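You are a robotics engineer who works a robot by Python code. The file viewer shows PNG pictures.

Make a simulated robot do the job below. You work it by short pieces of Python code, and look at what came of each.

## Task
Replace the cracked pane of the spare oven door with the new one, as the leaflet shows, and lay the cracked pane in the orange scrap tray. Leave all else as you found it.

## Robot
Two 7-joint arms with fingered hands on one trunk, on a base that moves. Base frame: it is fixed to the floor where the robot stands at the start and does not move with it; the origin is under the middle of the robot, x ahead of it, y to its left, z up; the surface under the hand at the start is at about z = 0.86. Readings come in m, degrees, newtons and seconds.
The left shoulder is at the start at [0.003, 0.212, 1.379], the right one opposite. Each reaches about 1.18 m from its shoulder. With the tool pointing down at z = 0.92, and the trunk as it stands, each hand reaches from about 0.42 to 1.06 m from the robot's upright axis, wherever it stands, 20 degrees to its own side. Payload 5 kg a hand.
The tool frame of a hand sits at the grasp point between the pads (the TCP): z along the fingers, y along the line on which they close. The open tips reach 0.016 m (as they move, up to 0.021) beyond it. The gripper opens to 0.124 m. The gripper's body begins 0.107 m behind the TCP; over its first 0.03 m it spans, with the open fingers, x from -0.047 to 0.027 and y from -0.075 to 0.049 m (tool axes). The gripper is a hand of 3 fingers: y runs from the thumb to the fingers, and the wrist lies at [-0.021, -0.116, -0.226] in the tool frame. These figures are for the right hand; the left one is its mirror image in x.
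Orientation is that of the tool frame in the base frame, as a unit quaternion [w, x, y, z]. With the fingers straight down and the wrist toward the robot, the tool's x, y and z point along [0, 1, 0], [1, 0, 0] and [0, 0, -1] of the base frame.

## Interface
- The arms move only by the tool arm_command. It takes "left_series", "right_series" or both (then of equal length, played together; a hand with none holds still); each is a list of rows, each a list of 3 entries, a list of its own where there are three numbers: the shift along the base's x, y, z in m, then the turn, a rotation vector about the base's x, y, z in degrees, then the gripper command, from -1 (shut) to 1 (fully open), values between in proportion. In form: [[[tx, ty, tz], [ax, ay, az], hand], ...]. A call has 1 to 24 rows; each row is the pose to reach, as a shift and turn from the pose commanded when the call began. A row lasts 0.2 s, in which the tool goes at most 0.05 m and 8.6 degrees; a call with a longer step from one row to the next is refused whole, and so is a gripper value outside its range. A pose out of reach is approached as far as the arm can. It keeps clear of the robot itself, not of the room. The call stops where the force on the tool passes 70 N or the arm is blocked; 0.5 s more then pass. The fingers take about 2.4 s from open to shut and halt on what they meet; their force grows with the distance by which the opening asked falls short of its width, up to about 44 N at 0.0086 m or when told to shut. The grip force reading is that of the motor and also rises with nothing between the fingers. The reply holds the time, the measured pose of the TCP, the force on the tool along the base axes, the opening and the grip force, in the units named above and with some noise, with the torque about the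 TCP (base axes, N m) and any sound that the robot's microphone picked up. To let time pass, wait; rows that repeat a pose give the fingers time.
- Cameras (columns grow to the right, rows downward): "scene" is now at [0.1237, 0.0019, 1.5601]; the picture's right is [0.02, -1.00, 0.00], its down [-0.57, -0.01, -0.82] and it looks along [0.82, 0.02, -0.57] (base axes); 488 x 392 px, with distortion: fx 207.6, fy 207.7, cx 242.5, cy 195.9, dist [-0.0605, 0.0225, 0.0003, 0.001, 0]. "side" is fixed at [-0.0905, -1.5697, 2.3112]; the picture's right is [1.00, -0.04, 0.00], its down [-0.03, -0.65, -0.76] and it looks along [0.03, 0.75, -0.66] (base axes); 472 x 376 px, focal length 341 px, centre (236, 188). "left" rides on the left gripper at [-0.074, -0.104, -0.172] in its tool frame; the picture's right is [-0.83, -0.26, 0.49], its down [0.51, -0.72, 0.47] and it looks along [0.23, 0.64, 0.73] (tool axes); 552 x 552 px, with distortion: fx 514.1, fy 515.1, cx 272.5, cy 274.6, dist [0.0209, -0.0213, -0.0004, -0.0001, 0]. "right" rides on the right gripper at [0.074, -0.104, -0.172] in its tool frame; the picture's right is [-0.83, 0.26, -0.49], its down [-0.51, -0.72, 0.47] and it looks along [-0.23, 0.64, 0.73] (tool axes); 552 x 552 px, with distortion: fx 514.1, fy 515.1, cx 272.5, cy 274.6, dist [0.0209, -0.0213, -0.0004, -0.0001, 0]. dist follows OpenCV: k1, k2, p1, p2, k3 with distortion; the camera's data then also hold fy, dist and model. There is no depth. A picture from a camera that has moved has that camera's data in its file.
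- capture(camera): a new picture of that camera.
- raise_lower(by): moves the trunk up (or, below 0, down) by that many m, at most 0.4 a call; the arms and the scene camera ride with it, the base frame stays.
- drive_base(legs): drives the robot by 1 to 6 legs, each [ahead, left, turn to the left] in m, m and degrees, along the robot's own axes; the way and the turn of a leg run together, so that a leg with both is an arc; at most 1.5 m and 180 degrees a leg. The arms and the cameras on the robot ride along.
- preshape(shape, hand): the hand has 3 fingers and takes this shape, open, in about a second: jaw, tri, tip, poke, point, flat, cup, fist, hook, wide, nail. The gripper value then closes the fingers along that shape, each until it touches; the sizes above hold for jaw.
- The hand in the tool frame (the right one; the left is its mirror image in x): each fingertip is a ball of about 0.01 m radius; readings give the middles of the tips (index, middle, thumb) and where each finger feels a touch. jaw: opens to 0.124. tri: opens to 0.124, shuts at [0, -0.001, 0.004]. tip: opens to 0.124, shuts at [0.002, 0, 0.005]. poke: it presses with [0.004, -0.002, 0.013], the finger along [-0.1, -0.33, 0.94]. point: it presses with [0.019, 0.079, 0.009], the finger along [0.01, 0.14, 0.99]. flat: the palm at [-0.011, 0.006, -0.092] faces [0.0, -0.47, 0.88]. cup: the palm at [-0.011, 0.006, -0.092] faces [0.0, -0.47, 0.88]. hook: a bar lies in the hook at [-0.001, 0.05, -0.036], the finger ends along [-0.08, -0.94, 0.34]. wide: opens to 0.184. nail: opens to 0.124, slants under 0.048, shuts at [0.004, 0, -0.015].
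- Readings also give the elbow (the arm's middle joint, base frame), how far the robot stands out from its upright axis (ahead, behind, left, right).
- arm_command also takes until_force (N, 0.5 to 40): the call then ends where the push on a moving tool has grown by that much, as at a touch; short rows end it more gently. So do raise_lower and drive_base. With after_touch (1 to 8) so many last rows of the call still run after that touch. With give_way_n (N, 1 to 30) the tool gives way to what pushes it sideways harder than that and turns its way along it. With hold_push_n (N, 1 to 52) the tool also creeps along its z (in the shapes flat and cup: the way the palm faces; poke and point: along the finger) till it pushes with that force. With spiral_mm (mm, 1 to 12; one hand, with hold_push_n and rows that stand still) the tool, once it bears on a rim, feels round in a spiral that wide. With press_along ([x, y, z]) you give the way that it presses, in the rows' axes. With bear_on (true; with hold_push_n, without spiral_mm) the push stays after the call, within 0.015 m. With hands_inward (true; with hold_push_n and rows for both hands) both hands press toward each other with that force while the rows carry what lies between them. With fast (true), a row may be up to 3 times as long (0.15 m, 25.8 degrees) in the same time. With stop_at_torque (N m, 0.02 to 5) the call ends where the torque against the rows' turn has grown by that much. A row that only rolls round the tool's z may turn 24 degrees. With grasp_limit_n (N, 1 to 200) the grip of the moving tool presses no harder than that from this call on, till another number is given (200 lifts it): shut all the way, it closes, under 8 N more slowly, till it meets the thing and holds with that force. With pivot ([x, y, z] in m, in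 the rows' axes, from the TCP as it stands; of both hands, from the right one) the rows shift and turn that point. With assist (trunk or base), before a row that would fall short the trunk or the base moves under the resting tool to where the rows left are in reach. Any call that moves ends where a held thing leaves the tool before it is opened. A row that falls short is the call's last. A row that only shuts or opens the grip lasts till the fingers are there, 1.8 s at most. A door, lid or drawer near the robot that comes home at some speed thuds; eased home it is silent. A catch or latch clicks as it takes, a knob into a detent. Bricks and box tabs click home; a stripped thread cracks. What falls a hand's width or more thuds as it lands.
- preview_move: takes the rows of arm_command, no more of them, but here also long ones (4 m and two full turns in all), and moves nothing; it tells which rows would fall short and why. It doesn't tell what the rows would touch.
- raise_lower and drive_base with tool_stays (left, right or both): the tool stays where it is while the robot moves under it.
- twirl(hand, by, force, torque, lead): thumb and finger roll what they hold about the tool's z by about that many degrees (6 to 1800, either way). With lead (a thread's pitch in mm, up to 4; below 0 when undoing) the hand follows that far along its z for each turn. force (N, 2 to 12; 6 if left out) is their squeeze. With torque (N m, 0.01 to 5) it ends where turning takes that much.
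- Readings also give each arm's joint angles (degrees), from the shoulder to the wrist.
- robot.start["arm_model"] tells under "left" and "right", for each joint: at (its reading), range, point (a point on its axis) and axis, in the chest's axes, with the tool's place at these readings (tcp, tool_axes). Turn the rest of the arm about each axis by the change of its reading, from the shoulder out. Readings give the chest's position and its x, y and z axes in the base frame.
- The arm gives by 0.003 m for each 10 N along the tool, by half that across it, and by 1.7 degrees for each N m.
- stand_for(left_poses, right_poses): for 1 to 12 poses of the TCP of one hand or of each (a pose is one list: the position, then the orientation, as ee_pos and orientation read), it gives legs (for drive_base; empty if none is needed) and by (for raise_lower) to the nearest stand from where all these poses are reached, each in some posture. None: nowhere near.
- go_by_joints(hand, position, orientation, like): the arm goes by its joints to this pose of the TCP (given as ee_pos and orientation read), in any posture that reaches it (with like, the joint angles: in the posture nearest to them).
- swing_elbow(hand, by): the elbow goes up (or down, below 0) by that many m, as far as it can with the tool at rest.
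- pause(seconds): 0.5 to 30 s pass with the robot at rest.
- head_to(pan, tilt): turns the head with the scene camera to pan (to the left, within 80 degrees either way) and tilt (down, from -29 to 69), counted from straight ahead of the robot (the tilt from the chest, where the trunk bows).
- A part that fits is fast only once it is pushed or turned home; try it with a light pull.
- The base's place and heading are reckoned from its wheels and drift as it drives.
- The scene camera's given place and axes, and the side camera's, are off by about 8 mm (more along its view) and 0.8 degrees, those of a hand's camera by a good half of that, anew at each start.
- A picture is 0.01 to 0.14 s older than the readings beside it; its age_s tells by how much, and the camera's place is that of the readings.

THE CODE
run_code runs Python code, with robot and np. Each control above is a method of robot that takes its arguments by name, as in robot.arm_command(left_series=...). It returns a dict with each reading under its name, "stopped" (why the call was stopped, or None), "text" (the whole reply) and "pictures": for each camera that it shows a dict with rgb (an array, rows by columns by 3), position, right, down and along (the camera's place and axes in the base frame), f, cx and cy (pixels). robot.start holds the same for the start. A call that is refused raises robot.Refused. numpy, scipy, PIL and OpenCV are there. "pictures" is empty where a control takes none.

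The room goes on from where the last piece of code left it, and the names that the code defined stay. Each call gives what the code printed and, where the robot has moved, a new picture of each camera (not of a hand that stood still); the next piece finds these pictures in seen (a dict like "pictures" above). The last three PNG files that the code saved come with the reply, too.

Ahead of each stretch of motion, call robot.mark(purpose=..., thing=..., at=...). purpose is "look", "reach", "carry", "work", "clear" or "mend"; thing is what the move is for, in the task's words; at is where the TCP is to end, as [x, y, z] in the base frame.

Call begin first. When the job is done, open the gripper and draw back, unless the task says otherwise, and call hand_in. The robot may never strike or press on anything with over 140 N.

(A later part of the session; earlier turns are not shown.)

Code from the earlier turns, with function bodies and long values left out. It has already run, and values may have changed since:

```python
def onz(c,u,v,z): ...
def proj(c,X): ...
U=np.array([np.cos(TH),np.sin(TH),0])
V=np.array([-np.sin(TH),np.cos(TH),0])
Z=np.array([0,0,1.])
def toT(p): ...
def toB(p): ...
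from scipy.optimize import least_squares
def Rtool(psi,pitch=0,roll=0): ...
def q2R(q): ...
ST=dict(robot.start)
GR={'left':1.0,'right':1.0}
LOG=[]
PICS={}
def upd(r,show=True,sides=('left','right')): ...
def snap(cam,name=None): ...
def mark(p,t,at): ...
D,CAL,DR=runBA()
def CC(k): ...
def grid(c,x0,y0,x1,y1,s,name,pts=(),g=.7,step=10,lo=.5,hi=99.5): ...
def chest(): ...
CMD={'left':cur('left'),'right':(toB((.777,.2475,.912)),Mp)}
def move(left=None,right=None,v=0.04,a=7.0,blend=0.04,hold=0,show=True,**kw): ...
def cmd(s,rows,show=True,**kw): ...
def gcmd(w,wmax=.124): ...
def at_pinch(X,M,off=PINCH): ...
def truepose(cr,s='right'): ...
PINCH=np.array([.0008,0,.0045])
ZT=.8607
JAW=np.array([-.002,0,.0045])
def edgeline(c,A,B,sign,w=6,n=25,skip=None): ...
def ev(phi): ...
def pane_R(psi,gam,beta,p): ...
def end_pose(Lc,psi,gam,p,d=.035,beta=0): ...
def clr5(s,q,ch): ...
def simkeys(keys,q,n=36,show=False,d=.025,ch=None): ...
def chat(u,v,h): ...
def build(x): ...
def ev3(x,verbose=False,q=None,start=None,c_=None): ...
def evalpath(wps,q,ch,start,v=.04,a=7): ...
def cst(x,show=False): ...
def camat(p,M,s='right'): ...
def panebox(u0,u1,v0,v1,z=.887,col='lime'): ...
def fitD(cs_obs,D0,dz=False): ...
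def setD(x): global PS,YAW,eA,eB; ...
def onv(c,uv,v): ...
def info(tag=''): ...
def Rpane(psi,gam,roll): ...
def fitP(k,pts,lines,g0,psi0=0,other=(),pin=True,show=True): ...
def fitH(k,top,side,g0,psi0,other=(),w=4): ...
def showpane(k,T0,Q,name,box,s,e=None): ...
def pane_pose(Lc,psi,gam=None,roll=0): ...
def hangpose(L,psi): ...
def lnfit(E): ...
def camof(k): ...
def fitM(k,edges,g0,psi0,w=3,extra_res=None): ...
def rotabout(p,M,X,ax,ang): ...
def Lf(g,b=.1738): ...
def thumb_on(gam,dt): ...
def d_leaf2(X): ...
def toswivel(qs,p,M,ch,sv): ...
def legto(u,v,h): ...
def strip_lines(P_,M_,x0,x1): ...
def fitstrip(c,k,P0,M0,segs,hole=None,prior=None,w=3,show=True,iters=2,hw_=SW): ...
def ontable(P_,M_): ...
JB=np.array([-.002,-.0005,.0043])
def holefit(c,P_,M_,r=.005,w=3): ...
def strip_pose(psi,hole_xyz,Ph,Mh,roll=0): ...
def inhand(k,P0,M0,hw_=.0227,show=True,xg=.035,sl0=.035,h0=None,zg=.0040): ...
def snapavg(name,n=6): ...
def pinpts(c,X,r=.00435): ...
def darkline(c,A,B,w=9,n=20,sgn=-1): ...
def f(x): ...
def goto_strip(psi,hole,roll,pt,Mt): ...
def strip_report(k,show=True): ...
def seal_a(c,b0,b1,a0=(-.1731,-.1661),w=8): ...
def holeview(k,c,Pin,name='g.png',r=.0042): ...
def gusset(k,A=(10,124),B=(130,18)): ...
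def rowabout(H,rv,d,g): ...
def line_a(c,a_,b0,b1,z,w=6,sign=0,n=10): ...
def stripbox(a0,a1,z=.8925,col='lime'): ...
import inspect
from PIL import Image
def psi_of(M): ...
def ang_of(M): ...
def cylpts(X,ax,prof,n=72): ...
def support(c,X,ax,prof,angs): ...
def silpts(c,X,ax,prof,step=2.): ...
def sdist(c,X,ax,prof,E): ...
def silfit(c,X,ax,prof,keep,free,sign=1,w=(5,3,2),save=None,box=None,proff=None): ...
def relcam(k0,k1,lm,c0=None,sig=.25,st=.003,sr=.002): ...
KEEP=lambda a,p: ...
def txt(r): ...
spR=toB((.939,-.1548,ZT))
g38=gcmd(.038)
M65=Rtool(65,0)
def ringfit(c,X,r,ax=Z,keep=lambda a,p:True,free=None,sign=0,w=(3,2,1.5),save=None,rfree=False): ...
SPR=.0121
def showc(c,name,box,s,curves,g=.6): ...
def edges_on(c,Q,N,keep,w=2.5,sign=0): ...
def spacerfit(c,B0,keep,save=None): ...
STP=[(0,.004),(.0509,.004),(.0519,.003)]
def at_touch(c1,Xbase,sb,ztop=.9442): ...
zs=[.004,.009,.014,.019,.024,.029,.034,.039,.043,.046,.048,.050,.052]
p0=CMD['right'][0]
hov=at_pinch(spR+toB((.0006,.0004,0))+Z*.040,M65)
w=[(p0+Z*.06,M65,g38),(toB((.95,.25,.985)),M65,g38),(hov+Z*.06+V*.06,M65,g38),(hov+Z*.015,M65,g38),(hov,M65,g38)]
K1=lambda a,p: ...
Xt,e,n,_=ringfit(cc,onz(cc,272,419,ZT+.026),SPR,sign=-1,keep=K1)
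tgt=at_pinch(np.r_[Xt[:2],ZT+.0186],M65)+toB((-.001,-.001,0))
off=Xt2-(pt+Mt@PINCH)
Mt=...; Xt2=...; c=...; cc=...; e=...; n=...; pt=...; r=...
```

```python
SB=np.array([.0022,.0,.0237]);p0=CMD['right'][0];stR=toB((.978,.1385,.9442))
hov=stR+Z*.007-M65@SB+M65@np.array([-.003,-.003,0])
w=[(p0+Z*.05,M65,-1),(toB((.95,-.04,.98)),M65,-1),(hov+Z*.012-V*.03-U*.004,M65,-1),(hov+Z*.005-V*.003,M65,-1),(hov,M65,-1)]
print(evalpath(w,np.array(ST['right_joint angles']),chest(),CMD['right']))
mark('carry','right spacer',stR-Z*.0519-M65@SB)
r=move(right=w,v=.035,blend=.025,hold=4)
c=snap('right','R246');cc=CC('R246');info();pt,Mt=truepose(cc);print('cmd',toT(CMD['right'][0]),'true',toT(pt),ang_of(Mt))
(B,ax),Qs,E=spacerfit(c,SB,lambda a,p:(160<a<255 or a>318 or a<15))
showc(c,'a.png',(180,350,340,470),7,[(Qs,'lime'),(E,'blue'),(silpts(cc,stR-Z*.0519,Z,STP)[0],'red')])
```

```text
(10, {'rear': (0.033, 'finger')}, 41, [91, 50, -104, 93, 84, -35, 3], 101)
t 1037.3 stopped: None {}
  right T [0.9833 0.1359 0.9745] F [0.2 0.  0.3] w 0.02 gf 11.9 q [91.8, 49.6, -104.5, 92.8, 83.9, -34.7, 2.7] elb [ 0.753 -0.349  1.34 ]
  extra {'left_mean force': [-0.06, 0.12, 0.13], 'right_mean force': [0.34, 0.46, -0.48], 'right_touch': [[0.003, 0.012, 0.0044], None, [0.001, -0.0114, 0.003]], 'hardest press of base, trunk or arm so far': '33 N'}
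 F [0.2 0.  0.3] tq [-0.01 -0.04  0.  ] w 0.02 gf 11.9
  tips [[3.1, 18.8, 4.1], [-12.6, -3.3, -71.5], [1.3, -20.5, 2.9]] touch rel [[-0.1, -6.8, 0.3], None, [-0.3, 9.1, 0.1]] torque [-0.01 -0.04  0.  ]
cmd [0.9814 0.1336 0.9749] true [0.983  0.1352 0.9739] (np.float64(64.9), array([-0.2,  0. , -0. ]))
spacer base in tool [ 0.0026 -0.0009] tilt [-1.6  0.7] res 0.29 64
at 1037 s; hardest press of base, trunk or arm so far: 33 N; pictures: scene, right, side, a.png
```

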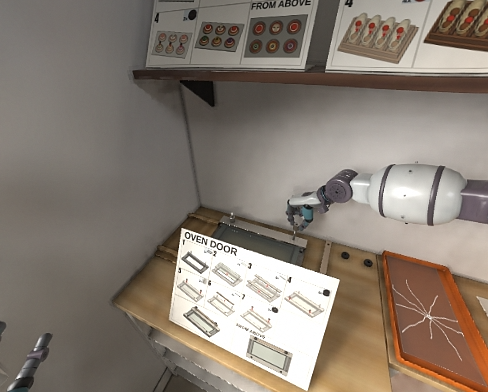

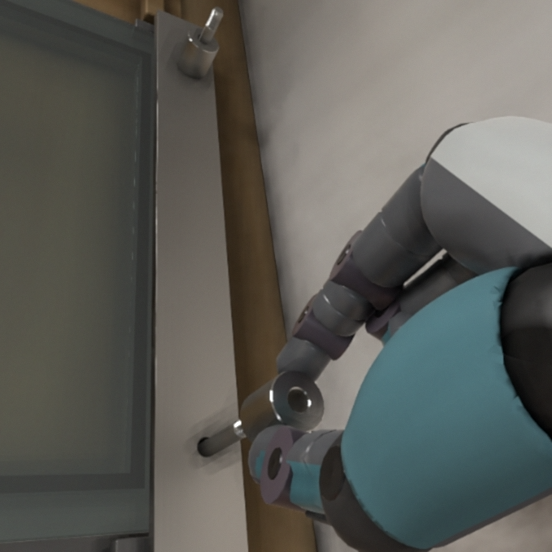

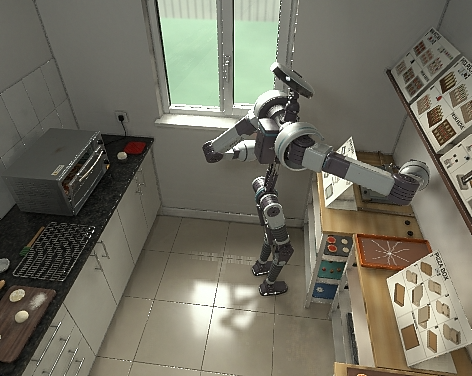

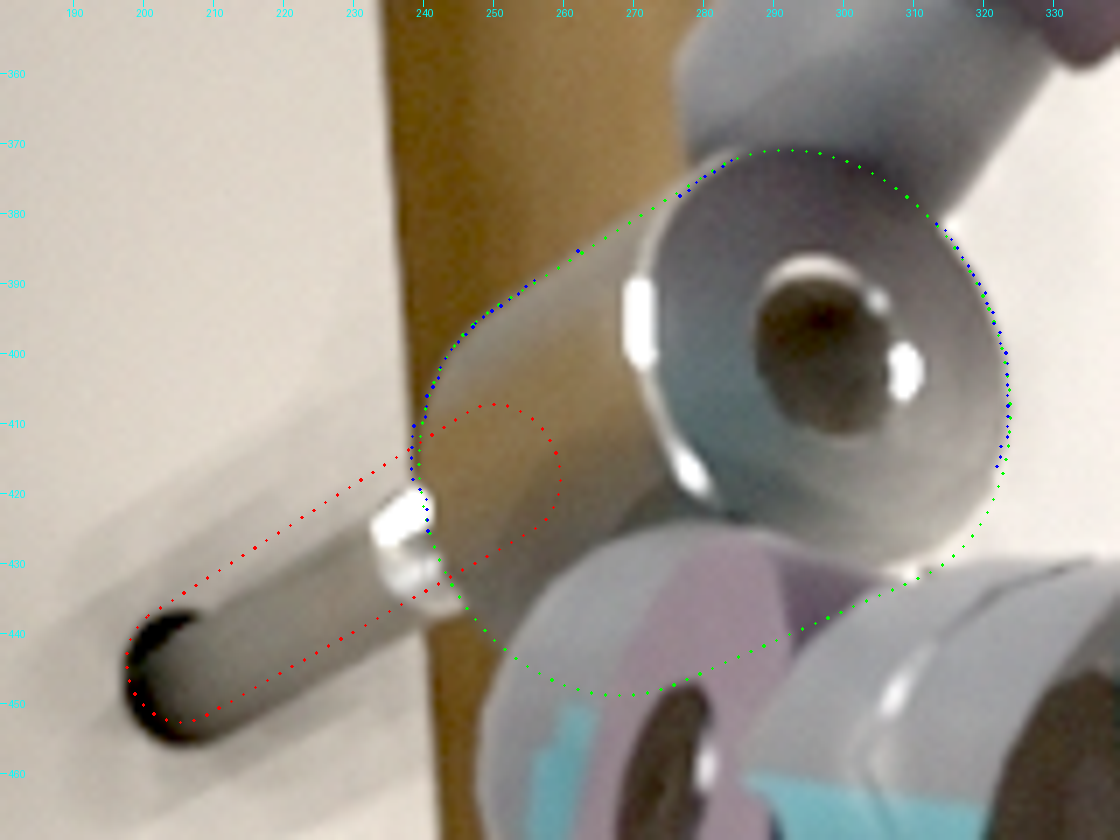

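```python
Es=np.array([(212,434.8),(220,429.7),(229,424.3),(215,454),(225,448),(235,441.6),(244,437),(200.7,446),(202,451)])
Xb=stR-Z*.0519
s=least_squares(lambda x:sdist(cc,Xb+x[0]*U+x[1]*V,Z,STP,Es),[0,0],x_scale=.001);XbR=Xb+s.x[0]*U+s.x[1]*V;sb=pt+Mt@B;print('stud',toT(XbR),s.fun.round(1),'spacer base',toT(sb))
print('left stud top seen at',toT(onz(cc,218,10.5,.9442)))
SB=B.copy();d=XbR-sb;d[2]=.9442+.0025-sb[2];print(toT(d))
err=pt-CMD['right'][0];err[2]=0;print('arm offset',toT(err))
tgt=CMD['right'][0]+d+err*.4
r=move(right=[(tgt,M65,-1)],v=.003,hold=3)
c=snap('right','R247');cc=CC('R247');info()
LM4=[(202,441,.8923),(163,14,.8923),(196,68,.8923),(116,541,.884),(135,478,.87),(215,14,.9442)]
c1=relcam('R246','R247',LM4);pt,Mt=truepose(c1);sb=pt+Mt@SB;print('spacer base',toT(sb),'off',toT(XbR-sb),'arm offset',toT(pt-CMD['right'][0]))
showc(c,'a.png',(180,350,340,470),7,[(Qs,'lime'),(silpts(c1,XbR,Z,STP)[0],'red')])
```

```text
stud [0.9796 0.1372 0.8923] [ 0.3  0.5  0.3  0.9  0.5 -0.3  0.   0.1 -0.2] spacer base [0.9804 0.1356 0.9502]
left stud top seen at [0.9827 0.4161 0.9442]
[-0.0008  0.0016 -0.0035]
arm offset [0.0016 0.0016 0.    ]
t 1038.6 stopped: None {}
  right T [0.9829 0.1376 0.9712] F [ 0.6  0.  -0.1] w 0.02 gf 11.8 q [91.5, 49.4, -104.5, 92.7, 83.6, -34.4, 2.8] elb [ 0.754 -0.347  1.338]
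  extra {'left_mean force': [0.31, 0.3, 0.52], 'right_mean force': [0.27, -0.02, -0.25], 'right_touch': [[0.003, 0.012, 0.0049], None, [0.0011, -0.0115, 0.0033]], 'hardest press of base, trunk or arm so far': '33 N'}
 F [ 0.6  0.  -0.1] tq [ 0.02 -0.01  0.01] w 0.02 gf 11.8
  tips [[3.1, 18.8, 4.1], [-12.6, -3.3, -71.5], [1.3, -20.5, 2.9]] touch rel [[-0.1, -6.8, 0.8], None, [-0.2, 9.0, 0.4]] torque [ 0.02 -0.01  0.01]
  relcam q [1.   0.99 0.99 0.98 0.98 0.99] dx [ 0.4 -1.5  1.1] rot [-0.11 -0.01 -0.08] res 0.23
spacer base [0.9798 0.1363 0.9466] off [-0.0003  0.0009 -0.0543] arm offset [ 0.0012  0.0001 -0.0011]
at 1039 s; hardest press of base, trunk or arm so far: 33 N; pictures: scene, right, side, a.png
```

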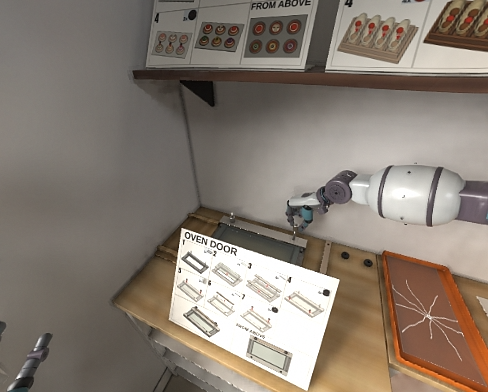

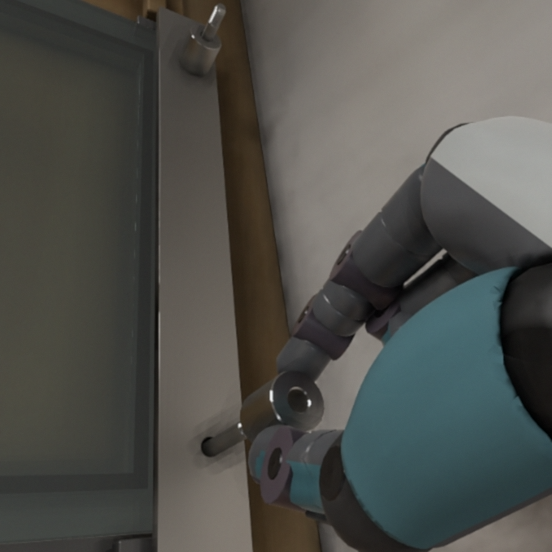

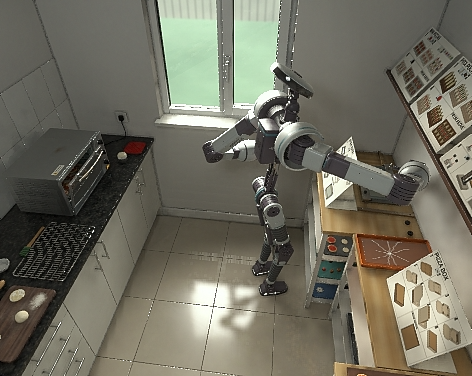

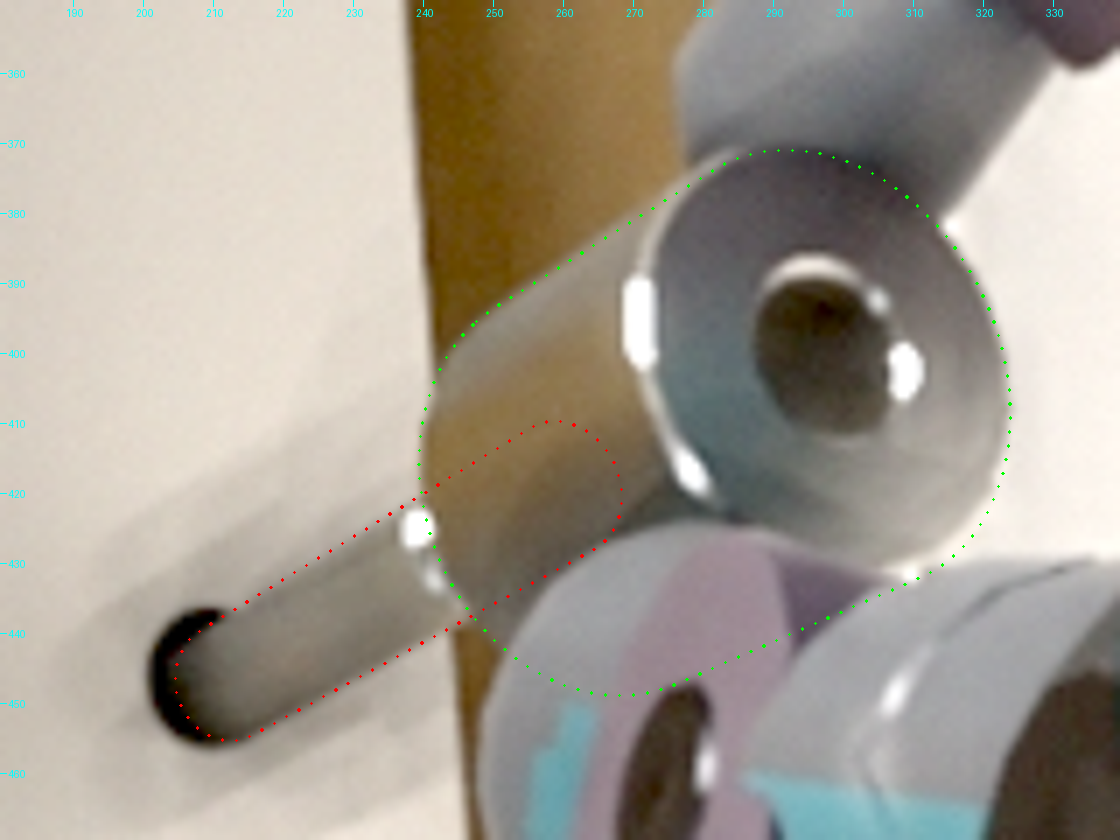

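```python
rows=[[toB((a_*.001,b_*.001,0)),[0,0,0],-1] for a_,b_ in((-.2,.7),(-.3,1.1),(-.3,1.1),(-.3,1.1),(-.3,1.1),(-.3,1.1))]
r=cmd('right',rows,hold_push_n=2.5);txt(r);info()
c=snap('right','R248');c1=relcam('R246','R248',LM4);pt,Mt=truepose(c1);sb=pt+Mt@SB;print('spacer base',toT(sb),'off',toT(XbR-sb))
if sb[2]<.9415:
    L=sb[2]-.8923;zs=list(np.arange(.004,L-.004,.005))+[L-.002,L,L+.002,L+.004]
    r=cmd('right',[[-Z*z,[0,0,0],-1] for z in zs],until_force=5);txt(r);info();c=snap('right','R249')
grid(c,180,340,360,480,6,'a.png',g=.6)
```

```text
t 1040.2 stopped: None {}
  right T [0.9834 0.1391 0.9642] F [-0.3 -0.2  0. ] w 0.02 gf 11.9 q [90.9, 49.1, -104.5, 92.3, 83.4, -34.1, 2.8] elb [ 0.754 -0.344  1.337]
  extra {'left_mean force': [0.04, 0.06, -0.1], 'right_mean force': [-0.04, 0.01, -0.3], 'right_touch': [[0.0027, 0.0124, 0.0046], None, [0.0008, -0.0121, 0.0034]], 'hardest press of base, trunk or arm so far': '33 N'}
['clock: 1040.2', 'hardest press of base, trunk or arm so far: 33 N']
 F [-0.3 -0.2  0. ] tq [-0.03 -0.02  0.  ] w 0.02 gf 11.9
  tips [[3.1, 18.8, 4.1], [-12.6, -3.3, -71.5], [1.3, -20.5, 2.9]] touch rel [[-0.4, -6.4, 0.5], None, [-0.5, 8.4, 0.5]] torque [-0.03 -0.02  0.  ]
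  relcam q [1.   0.99 1.   0.99 0.98 0.99] dx [ 0.6 -1.1  0.4] rot [-0.06  0.02 -0.03] res 0.24
spacer base [0.98   0.1375 0.9409] off [-0.0004 -0.0004 -0.0486]
t 1043.4 stopped: stopped in row 13 (right hand): the force on the tool changed by as much as was asked; the commanded pose now lies on the row's line, as far along as the tool got {}
  right T [0.9818 0.138  0.9155] F [-0.3 -0.8  1.8] w 0.0193 gf 11.7 q [87.4, 47.6, -105.3, 89.5, 81.9, -30.5, 2.3] elb [ 0.755 -0.334  1.31 ]
  extra {'right_touch': [[0.0027, 0.0123, 0.0051], None, [0.0019, -0.0127, 0.0025]], 'hardest press of base, trunk or arm so far': '33 N'}
['clock: 1043.4', 'hardest press of base, trunk or arm so far: 33 N', "stopped in row 13 (right hand): the force on the tool changed by as much as was asked; the commanded pose now lies on the row's line, as far along as the tool got"]
 F [-0.3 -0.8  1.8] tq [ 0.03 -0.   -0.01] w 0.0193 gf 11.7
  tips [[3.2, 17.4, 5.3], [-12.6, -3.3, -71.5], [0.4, -20.6, 2.6]] touch rel [[-0.5, -5.1, -0.2], None, [1.5, 7.9, -0.1]] torque [ 0.03 -0.   -0.01]
at 1043 s; hardest press of base, trunk or arm so far: 33 N; pictures: scene, right, side, a.png
```

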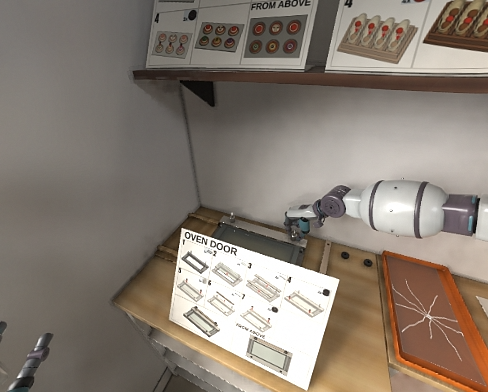

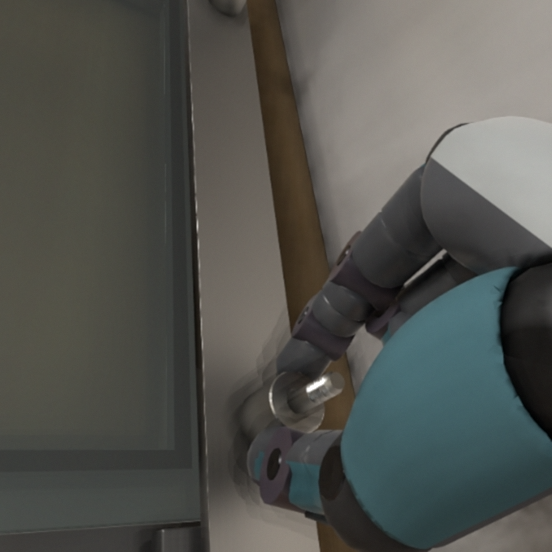

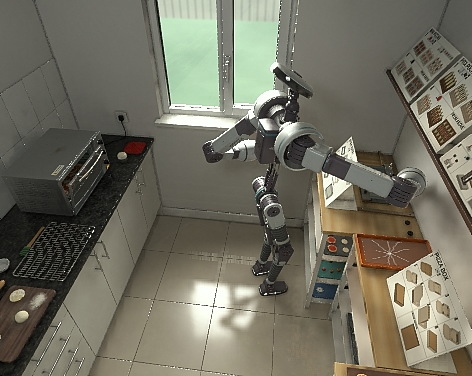

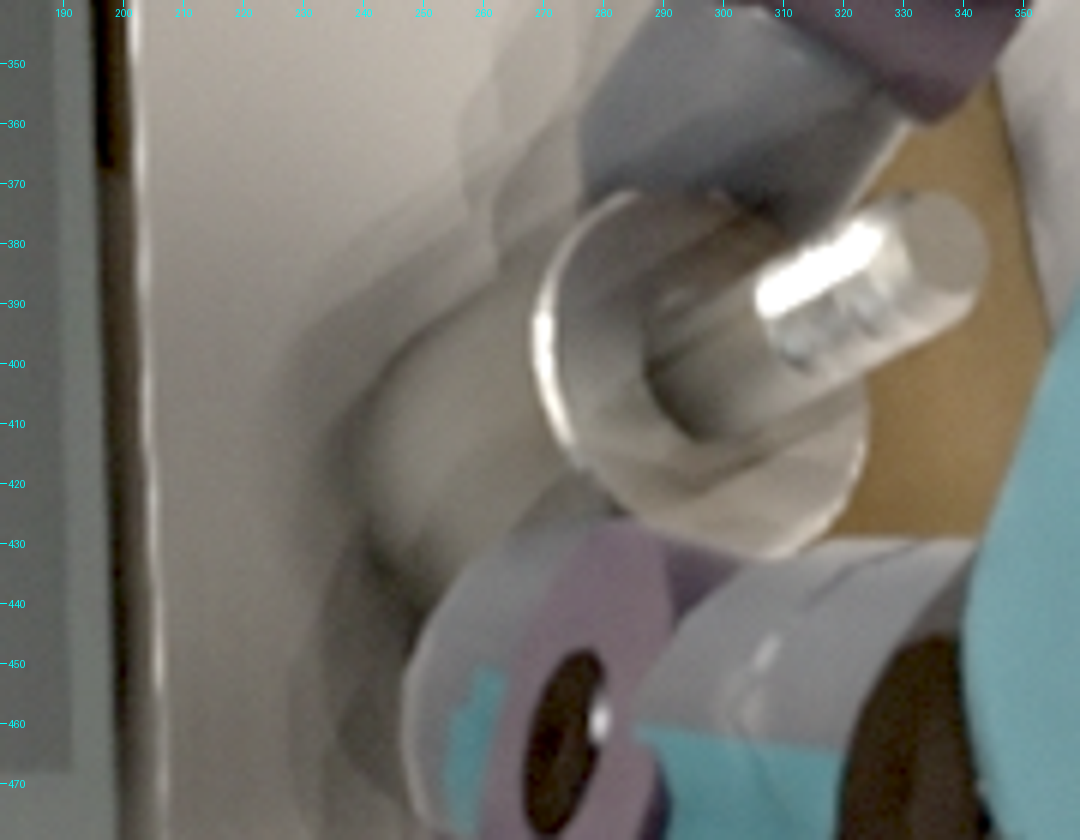

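```python
for k,uv in [('R216',(7.5,77.5)),('R217',(27,32)),('R218',(21,25)),('R226',(92,13)),('R243',(348.5,189.5)),('R244',(366,172)),('R245',(369,168))]:
    c_=CC(k);X_,e,n,rr=ringfit(c_,onz(c_,*uv,ZT+.012),.0046,sign=1,w=(4,3,2),rfree=True);print(k,toT(X_),round(e,2),rr)
print(JB,JAW)
```

```text
R216 [0.7428 0.0153 0.8727] 0.93 [0.0041]
R217 [0.7415 0.0165 0.8727] 0.14 [0.0048]
R218 [0.7404 0.018  0.8727] 0.15 [0.0049]
R226 [0.7422 0.0177 0.8727] 0.15 [0.0047]
R243 [1.0242 0.0003 0.8727] 0.12 [0.0045]
R244 [1.0253 0.0007 0.8727] 0.14 [0.0045]
R245 [1.0249 0.0012 0.8727] 0.13 [0.0044]
[-0.002  -0.0005  0.0043] [-0.002   0.      0.0045]
at 1043 s; hardest press of base, trunk or arm so far: 33 N; pictures: none, as the robot has not moved
```

```python
for k in ['R22','R23','R24','Rput_handle','Rrel_handle']:
    st=PICS[k]['st'];print(k,st['clock'],toT(np.array(st['right_ee_pos'])).round(4),ang_of(q2R(st['right_orientation'])),st['right_force'],st.get('right_mean force'),st['right_wrist_torque'],st['right_grip_width'],(np.array(st['right_fingertips'])*1000).round(1).tolist())
t0=PICS['R24']['st']['clock']
for l in LOG:
    if t0-.1<=l['clock']<t0+12: print(l['clock'],l['right_force'],l.get('right_mean force'),l.get('right_touch'))
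for k in ['R205','R208','R210']:
    if k in PICS: st=PICS[k]['st'];print(k,st['right_force'],st.get('right_mean force'),st['right_wrist_torque'],st['right_grip_width'])
W=Image.new('RGB',(552*3,552))
for i,k in enumerate(['R24','Rput_handle','Rrel_handle']):
    a=PICS[k]['rgb'].astype(float);l,h=np.percentile(a,.5),np.percentile(a,99.5);W.paste(Image.fromarray((np.clip((a-l)/(h-l),0,1)**.7*255).astype(np.uint8)),(552*i,0))
W.save('a.png')
grid(PICS['R246'],150,0,250,90,10,'b.png',g=.7)
```

```text
R22 193.4 [0.9747 0.2427 0.9586] (np.float64(-0.7), array([0.1, 0.1, 0. ])) [0.0, -0.8, -0.7] [-0.06, -0.01, 0.23] [-0.01, 0.02, -0.02] 0.0387 [[7.8, 29.1, 4.7], [-15.0, 29.3, 5.4], [-0.3, -30.6, 4.6]]
R23 196.3 [0.9796 0.2417 0.9311] (np.float64(-0.7), array([0.1, 0.2, 0. ])) [-0.1, -0.1, -0.3] [0.09, 0.1, 0.14] [0.01, -0.02, 0.0] 0.0186 [[8.9, 16.9, 4.4], [-16.3, 16.1, 4.5], [-0.9, -20.0, 2.9]]
R24 198.3 [0.9806 0.2425 0.961 ] (np.float64(-0.7), array([0.1, 0.2, 0. ])) [-1.6, 0.3, -0.9] [0.09, 0.1, 0.14] [0.01, -0.02, 0.02] 0.019 [[9.4, 15.9, 4.2], [-16.3, 16.1, 4.5], [-0.9, -20.0, 2.9]]
Rput_handle 204.0 [ 0.8823 -0.0015  0.8762] (np.float64(90.1), array([ 0.4,  0.2, -0. ])) [-0.3, -0.2, 0.3] [0.09, 0.1, 0.14] [-0.02, 0.0, -0.01] 0.019 [[9.4, 15.9, 4.2], [-16.3, 16.1, 4.5], [-0.9, -20.0, 2.9]]
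Rrel_handle 205.9 [ 0.8823 -0.0014  0.8762] (np.float64(90.0), array([0.2, 0.2, 0. ])) [-0.6, 0.4, 2.1] [0.0, -0.08, 1.05] [0.07, 0.05, 0.02] 0.0388 [[8.2, 30.3, 5.0], [-16.7, 27.8, 4.9], [-0.1, -28.2, 2.9]]
198.3 [-1.6, 0.3, -0.9] None [[0.0086, 0.0098, 0.0043], [-0.0158, 0.0098, 0.0037], [0.0, -0.0114, 0.0033]]
202.4 [0.3, -0.8, -1.6] None [[0.0088, 0.0104, 0.0031], [-0.0157, 0.0093, 0.0037], [0.0005, -0.0114, 0.0031]]
204.0 [-0.3, -0.2, 0.3] None [[0.009, 0.01, 0.0052], [-0.0163, 0.0105, 0.0039], [-0.0001, -0.013, 0.0038]]
205.9 [-0.6, 0.4, 2.1] [0.0, -0.08, 1.05] [[0.0129, 0.0317, 0.0163], None, None]
208.2 [0.7, -0.5, -0.4] None None
209.2 [0.9, -0.1, 0.7] None None
R205 [0.3, -0.3, 0.0] [-0.1, -0.05, -0.05] [0.03, 0.02, 0.02] 0.0545
R208 [-0.6, -0.3, 0.4] [-0.13, 0.17, 0.08] [0.01, -0.04, -0.02] 0.0384
R210 [0.1, 2.0, -0.4] [-0.22, 0.0, -1.13] [0.06, 0.01, -0.02] 0.038
at 1043 s; hardest press of base, trunk or arm so far: 33 N; pictures: a.png, b.png
```

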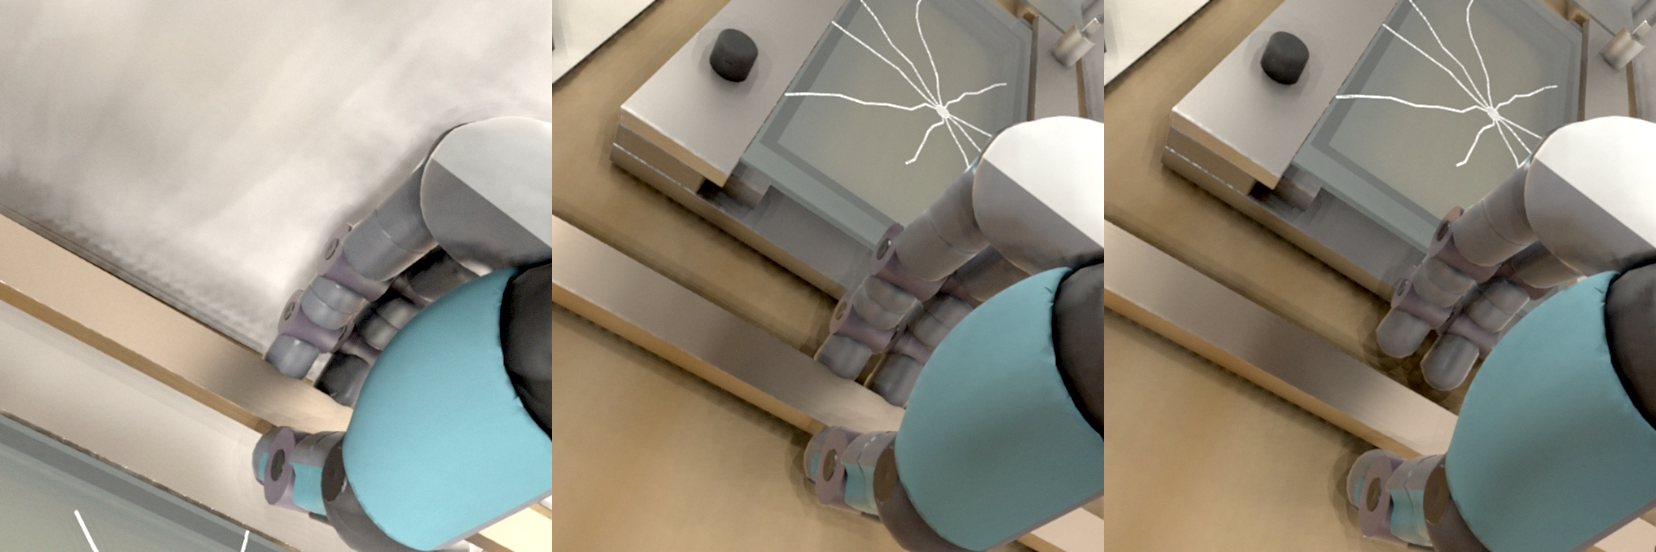

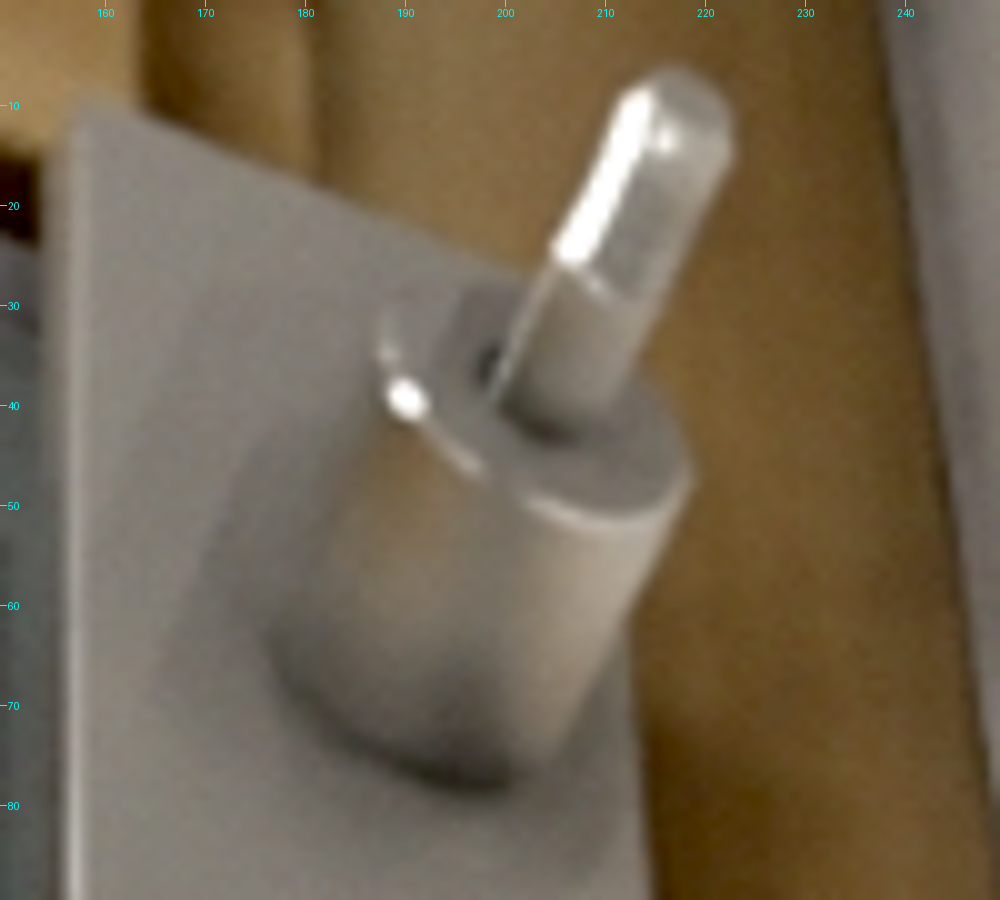

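```python
c6=CC('R246')
Es=np.array([(222.7,14),(221.3,9),(217,6.2),(218.7,22.5),(216,28.5),(213.3,34.5),(203.5,29),(200.5,35)])
X0=onz(c6,217.8,10.3,.9442)-Z*.0519
s=least_squares(lambda x:sdist(c6,X0+x[0]*U+x[1]*V,Z,STP,Es),[0,0],x_scale=.001,loss='soft_l1',f_scale=.3);XbL=X0+s.x[0]*U+s.x[1]*V;print('left',toT(XbL),s.fun.round(1),'right',toT(XbR))
dv=toT(XbL-XbR);print('len',np.hypot(*dv[:2]),'yaw',-np.arctan2(dv[0],dv[1]))
D_old=dict(D); ctr=toT((XbL+XbR)/2)
```

```text
left [0.9833 0.4176 0.8923] [-0.4 -0.1  0.1 -0.3 -0.1  0.1 -0.6 -0.4] right [0.9796 0.1372 0.8923]
len 0.2804663048388778 yaw -0.013087707716158277
at 1043 s; hardest press of base, trunk or arm so far: 33 N; pictures: none, as the robot has not moved
```

```python
setD([ctr[0],ctr[1],-np.arctan2(dv[0],dv[1])])
E1=line_a(c6,-.0245,-.16,.18,.8923,w=8,n=24);E2=line_a(c6,.0205,-.10,.10,.8923,w=8,n=20,sign=0)
grid(PICS['R246'],120,0,300,552,3,'a.png',[tuple(e) for e in E1]+[tuple(e) for e in E2],g=.7,step=20)
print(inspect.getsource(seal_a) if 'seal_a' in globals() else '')
```

```text
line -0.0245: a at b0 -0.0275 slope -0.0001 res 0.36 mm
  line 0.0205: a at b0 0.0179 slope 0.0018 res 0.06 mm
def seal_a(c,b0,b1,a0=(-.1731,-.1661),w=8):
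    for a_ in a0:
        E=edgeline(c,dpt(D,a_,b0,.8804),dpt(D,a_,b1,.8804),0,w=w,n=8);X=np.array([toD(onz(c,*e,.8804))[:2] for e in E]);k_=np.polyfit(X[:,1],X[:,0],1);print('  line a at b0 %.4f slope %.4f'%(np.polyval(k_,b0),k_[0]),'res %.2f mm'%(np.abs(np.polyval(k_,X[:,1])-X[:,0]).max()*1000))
at 1043 s; hardest press of base, trunk or arm so far: 33 N; pictures: a.png
```

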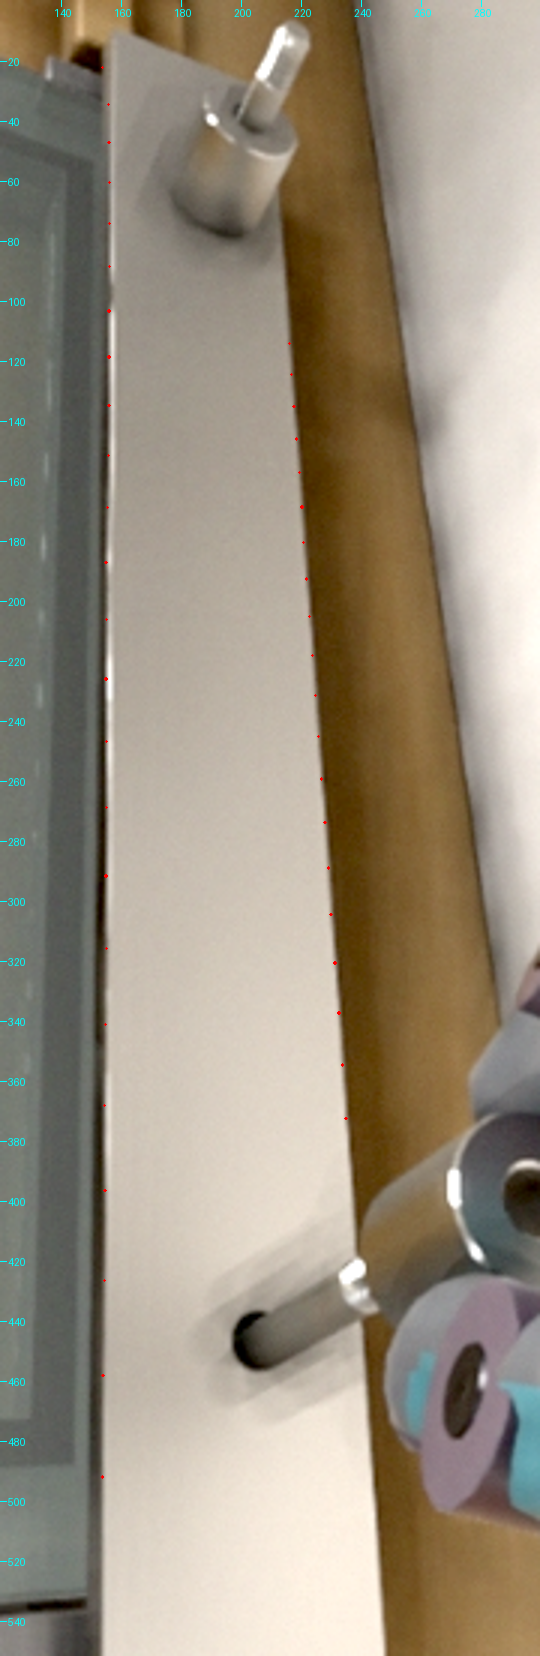

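```python
hN=toB((.7418,.017,.8727));hF=toB((1.024,.0005,.8727));dh=(hF-hN)/np.linalg.norm(hF-hN);psH=90+np.degrees(np.arctan2(*toT(dh)[1::-1]));Mh_=Rtool(psH,-2)
p0=CMD['right'][0];mark('clear','right spacer',p0+Z*.06)
r=cmd('right',[[[0,0,0],[0,0,0],g38]],show=False)
g40=gcmd(.04);gp=hN+dh*.110;hov=np.r_[gp[:2],.898];mid=toB((.885,.04,.965))
w=[(p0+Z*.058,M65,g38),(mid,Rtool(80,-1),gcmd(.06))]
print(psH,evalpath(w+[(hov,Mh_,g40)],np.array(ST['right_joint angles']),chest(),CMD['right']))
r=move(right=w,v=.04,blend=.012,show=False)
mark('reach','handle',np.r_[gp[:2],.876])
r=robot.preshape(shape='jaw',hand='right');upd(r,False,('right',));GR['right']=1.0
r=move(right=[(hov+Z*.025,Mh_,gcmd(.05)),(hov,Mh_,g40)],v=.025,blend=.015,hold=3,grasp_limit_n=20)
c=snap('right','R250');cc=CC('R250');info();pt,Mt=truepose(cc);print('cmd',toT(CMD['right'][0]),'true',toT(pt),ang_of(Mt))
grid(c,0,0,552,552,2,'a.png',[(*proj(cc,hN)[0],'red')],g=.7,step=20)
```

```text
86.65377299766061 (8, {'rear': (0.032, 'finger'), 'table': (0.069, 'palm')}, 37, [83, 66, -105, 106, 101, -30, -38], 104)
t 1050.3 stopped: None {}
  right T [0.8544 0.01   0.8998] F [-0.9  0.3  1.1] w 0.0394 gf 0.0 q [81.9, 65.7, -103.9, 106.1, 99.8, -30.8, -37.4] elb [ 0.675 -0.466  1.31 ]
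  extra {'left_mean force': [0.11, -0.15, 0.07], 'right_mean force': [0.12, 0.03, -0.18], 'hardest press of base, trunk or arm so far': '33 N'}
 F [-0.9  0.3  1.1] tq [-0.01 -0.    0.04] w 0.0394 gf 0.0
  tips [[8.7, 28.3, 4.9], [-16.4, 28.7, 4.9], [-0.3, -31.7, 4.3]] touch rel None torque [-0.01 -0.    0.04]
cmd [0.8516 0.0106 0.898 ] true [0.8531 0.0109 0.8993] (np.float64(86.7), array([-1.9, -0.4, -0. ]))
at 1050 s; hardest press of base, trunk or arm so far: 33 N; pictures: scene, right, side, a.png
```

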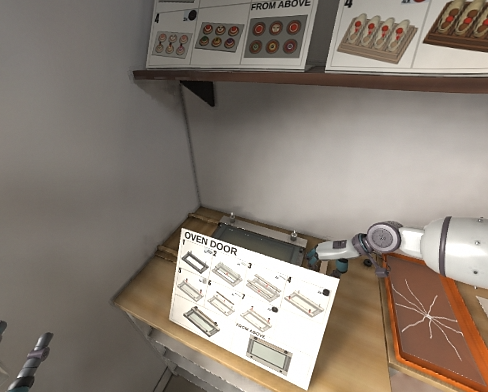

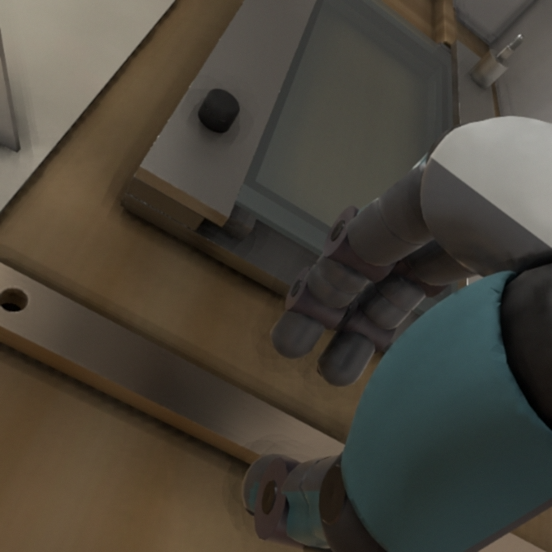

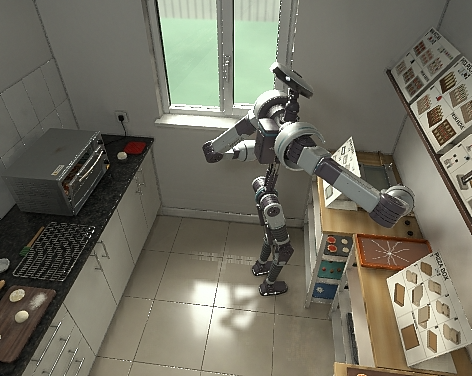

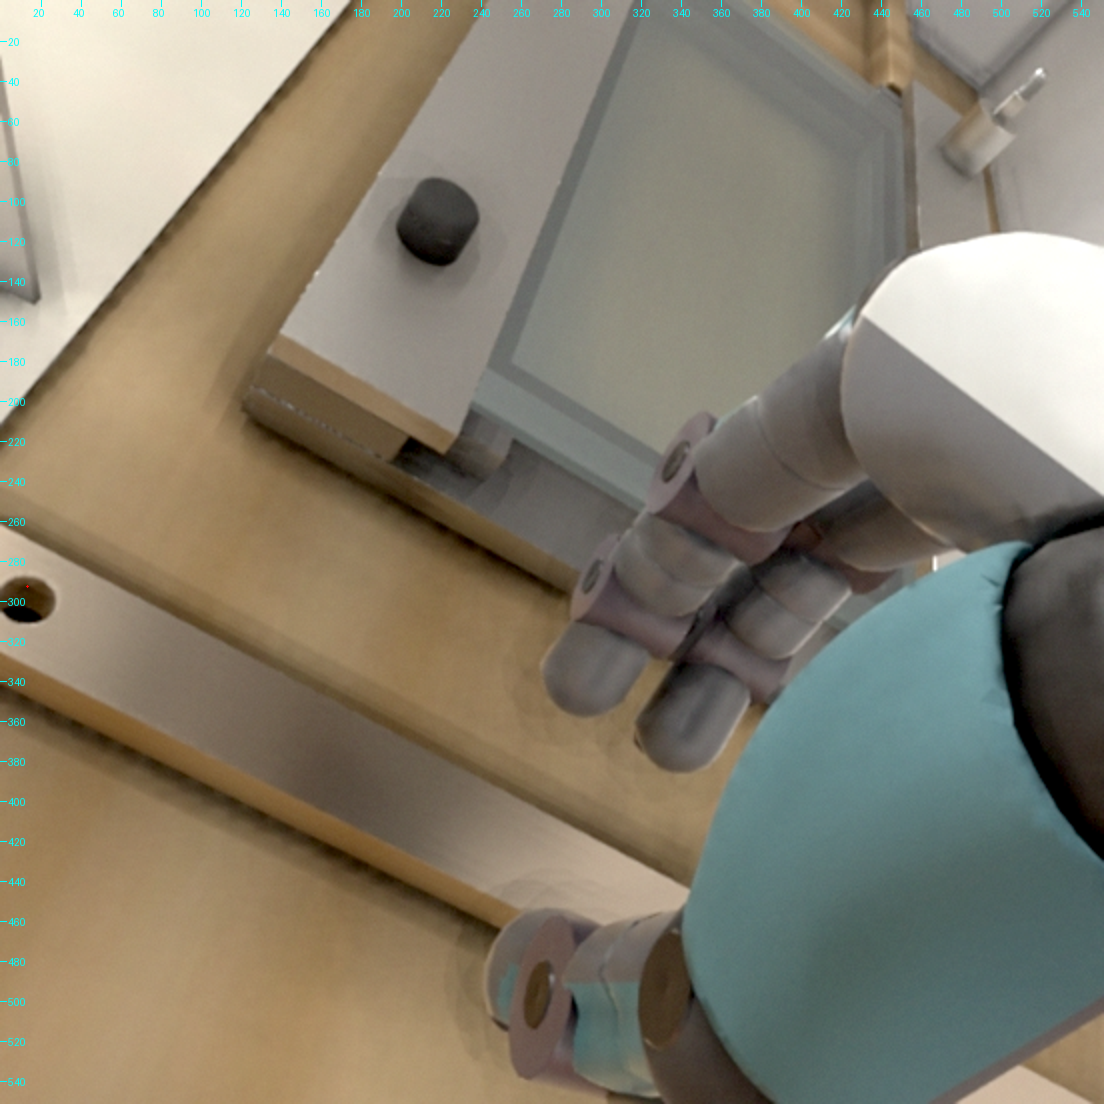

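```python
HT=.8730
Xh,e,n,rr=ringfit(cc,onz(cc,13,299,HT),.0047,sign=1,w=(3,2,2),keep=lambda a,p:p[0]>3,rfree=True);print('hole',toT(Xh),e,rr)
nh=np.cross(Z,dh)
for off,sg in((.011,0),(-.011,0)):
    E=edgeline(cc,Xh+dh*.005+nh*off,Xh+dh*(.13 if off>0 else .10)+nh*off,sg,w=4,n=16);Xe=np.array([onz(cc,*e,HT)-Xh for e in E]);k_=np.polyfit(Xe@dh,Xe@nh,1);print(off,k_.round(4),np.std(np.polyval(k_,Xe@dh)-Xe@nh).round(5))
E=edgeline(cc,Xh+dh*.005-nh*.011-Z*.0123,Xh+dh*.10-nh*.011-Z*.0123,0,w=4,n=16);Xe=np.array([onz(cc,*e,ZT)-Xh for e in E]);k_=np.polyfit(Xe@dh,Xe@nh,1);print('bottom',k_.round(4),np.std(np.polyval(k_,Xe@dh)-Xe@nh).round(5))
print('hole in tool',Mt.T@(Xh-pt))
```

```text
hole [0.7429 0.0144 0.873 ] 0.1738482666251997 [0.0048]
0.011 [0.0034 0.0111] 6e-05
-0.011 [ 0.0041 -0.0111] 0.0003
bottom [ 0.0049 -0.011 ] 4e-05
hole in tool [ 0.1103 -0.0036  0.0255]
at 1050 s; hardest press of base, trunk or arm so far: 33 N; pictures: none, as the robot has not moved
```

```python
psH2=psH+.23;Mh_=Rtool(psH2,-2);dh2=ev(psH2-90);tgt=Xh+dh2*.1055+ev(psH2)*.001;tgt[2]=.8775
r=move(right=[(tgt+Z*.012,Mh_,g40),(tgt,Mh_,gcmd(.034))],v=.012,blend=.004,hold=1)
g_=gcmd(.03)
r=cmd('right',[[[0,0,0],[0,0,0],x] for x in(g_,g_,g_,-1,-1)],hold_push_n=5,grasp_limit_n=22);info()
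c=snap('right','R251');cc=CC('R251');pt,Mt=truepose(cc);print('true',toT(pt),ang_of(Mt))
grid(c,0,180,400,500,3,'a.png',g=.7,step=20)
```

```text
t 1051.4 stopped: None {}
  right T [0.8492 0.0092 0.8799] F [-1.1 -0.5 -0.1] w 0.0327 gf 0.1 q [80.9, 64.9, -105.5, 105.3, 99.8, -28.7, -38.3] elb [ 0.676 -0.46   1.307]
  extra {'hardest press of base, trunk or arm so far': '33 N'}
t 1053.3 stopped: None {}
  right T [0.8492 0.0089 0.8771] F [ 0.6 -1.6  2.6] w 0.0127 gf 22.2 q [80.8, 64.8, -105.4, 105.1, 99.6, -28.9, -38.1] elb [ 0.679 -0.459  1.306]
  extra {'left_mean force': [-0.11, -0.03, 0.0], 'right_mean force': [-0.54, -0.91, 4.65], 'right_touch': [[0.0086, 0.0084, 0.005], [-0.0164, 0.0081, 0.0043], [0.0008, -0.0161, 0.006]], 'hardest press of base, trunk or arm so far': '33 N'}
 F [ 0.6 -1.6  2.6] tq [-0.14  0.12  0.03] w 0.0127 gf 22.2
  tips [[8.0, 13.8, 5.1], [-14.6, 16.5, 4.6], [-0.5, -21.7, 4.0]] touch rel [[0.6, -5.4, -0.1], [-1.8, -8.4, -0.3], [1.3, 5.6, 2.0]] torque [-0.14  0.12  0.03]
true [0.8491 0.0094 0.8769] (np.float64(86.7), array([-1.6, -0.3, -0. ]))
at 1053 s; hardest press of base, trunk or arm so far: 33 N; pictures: scene, right, side, a.png
```

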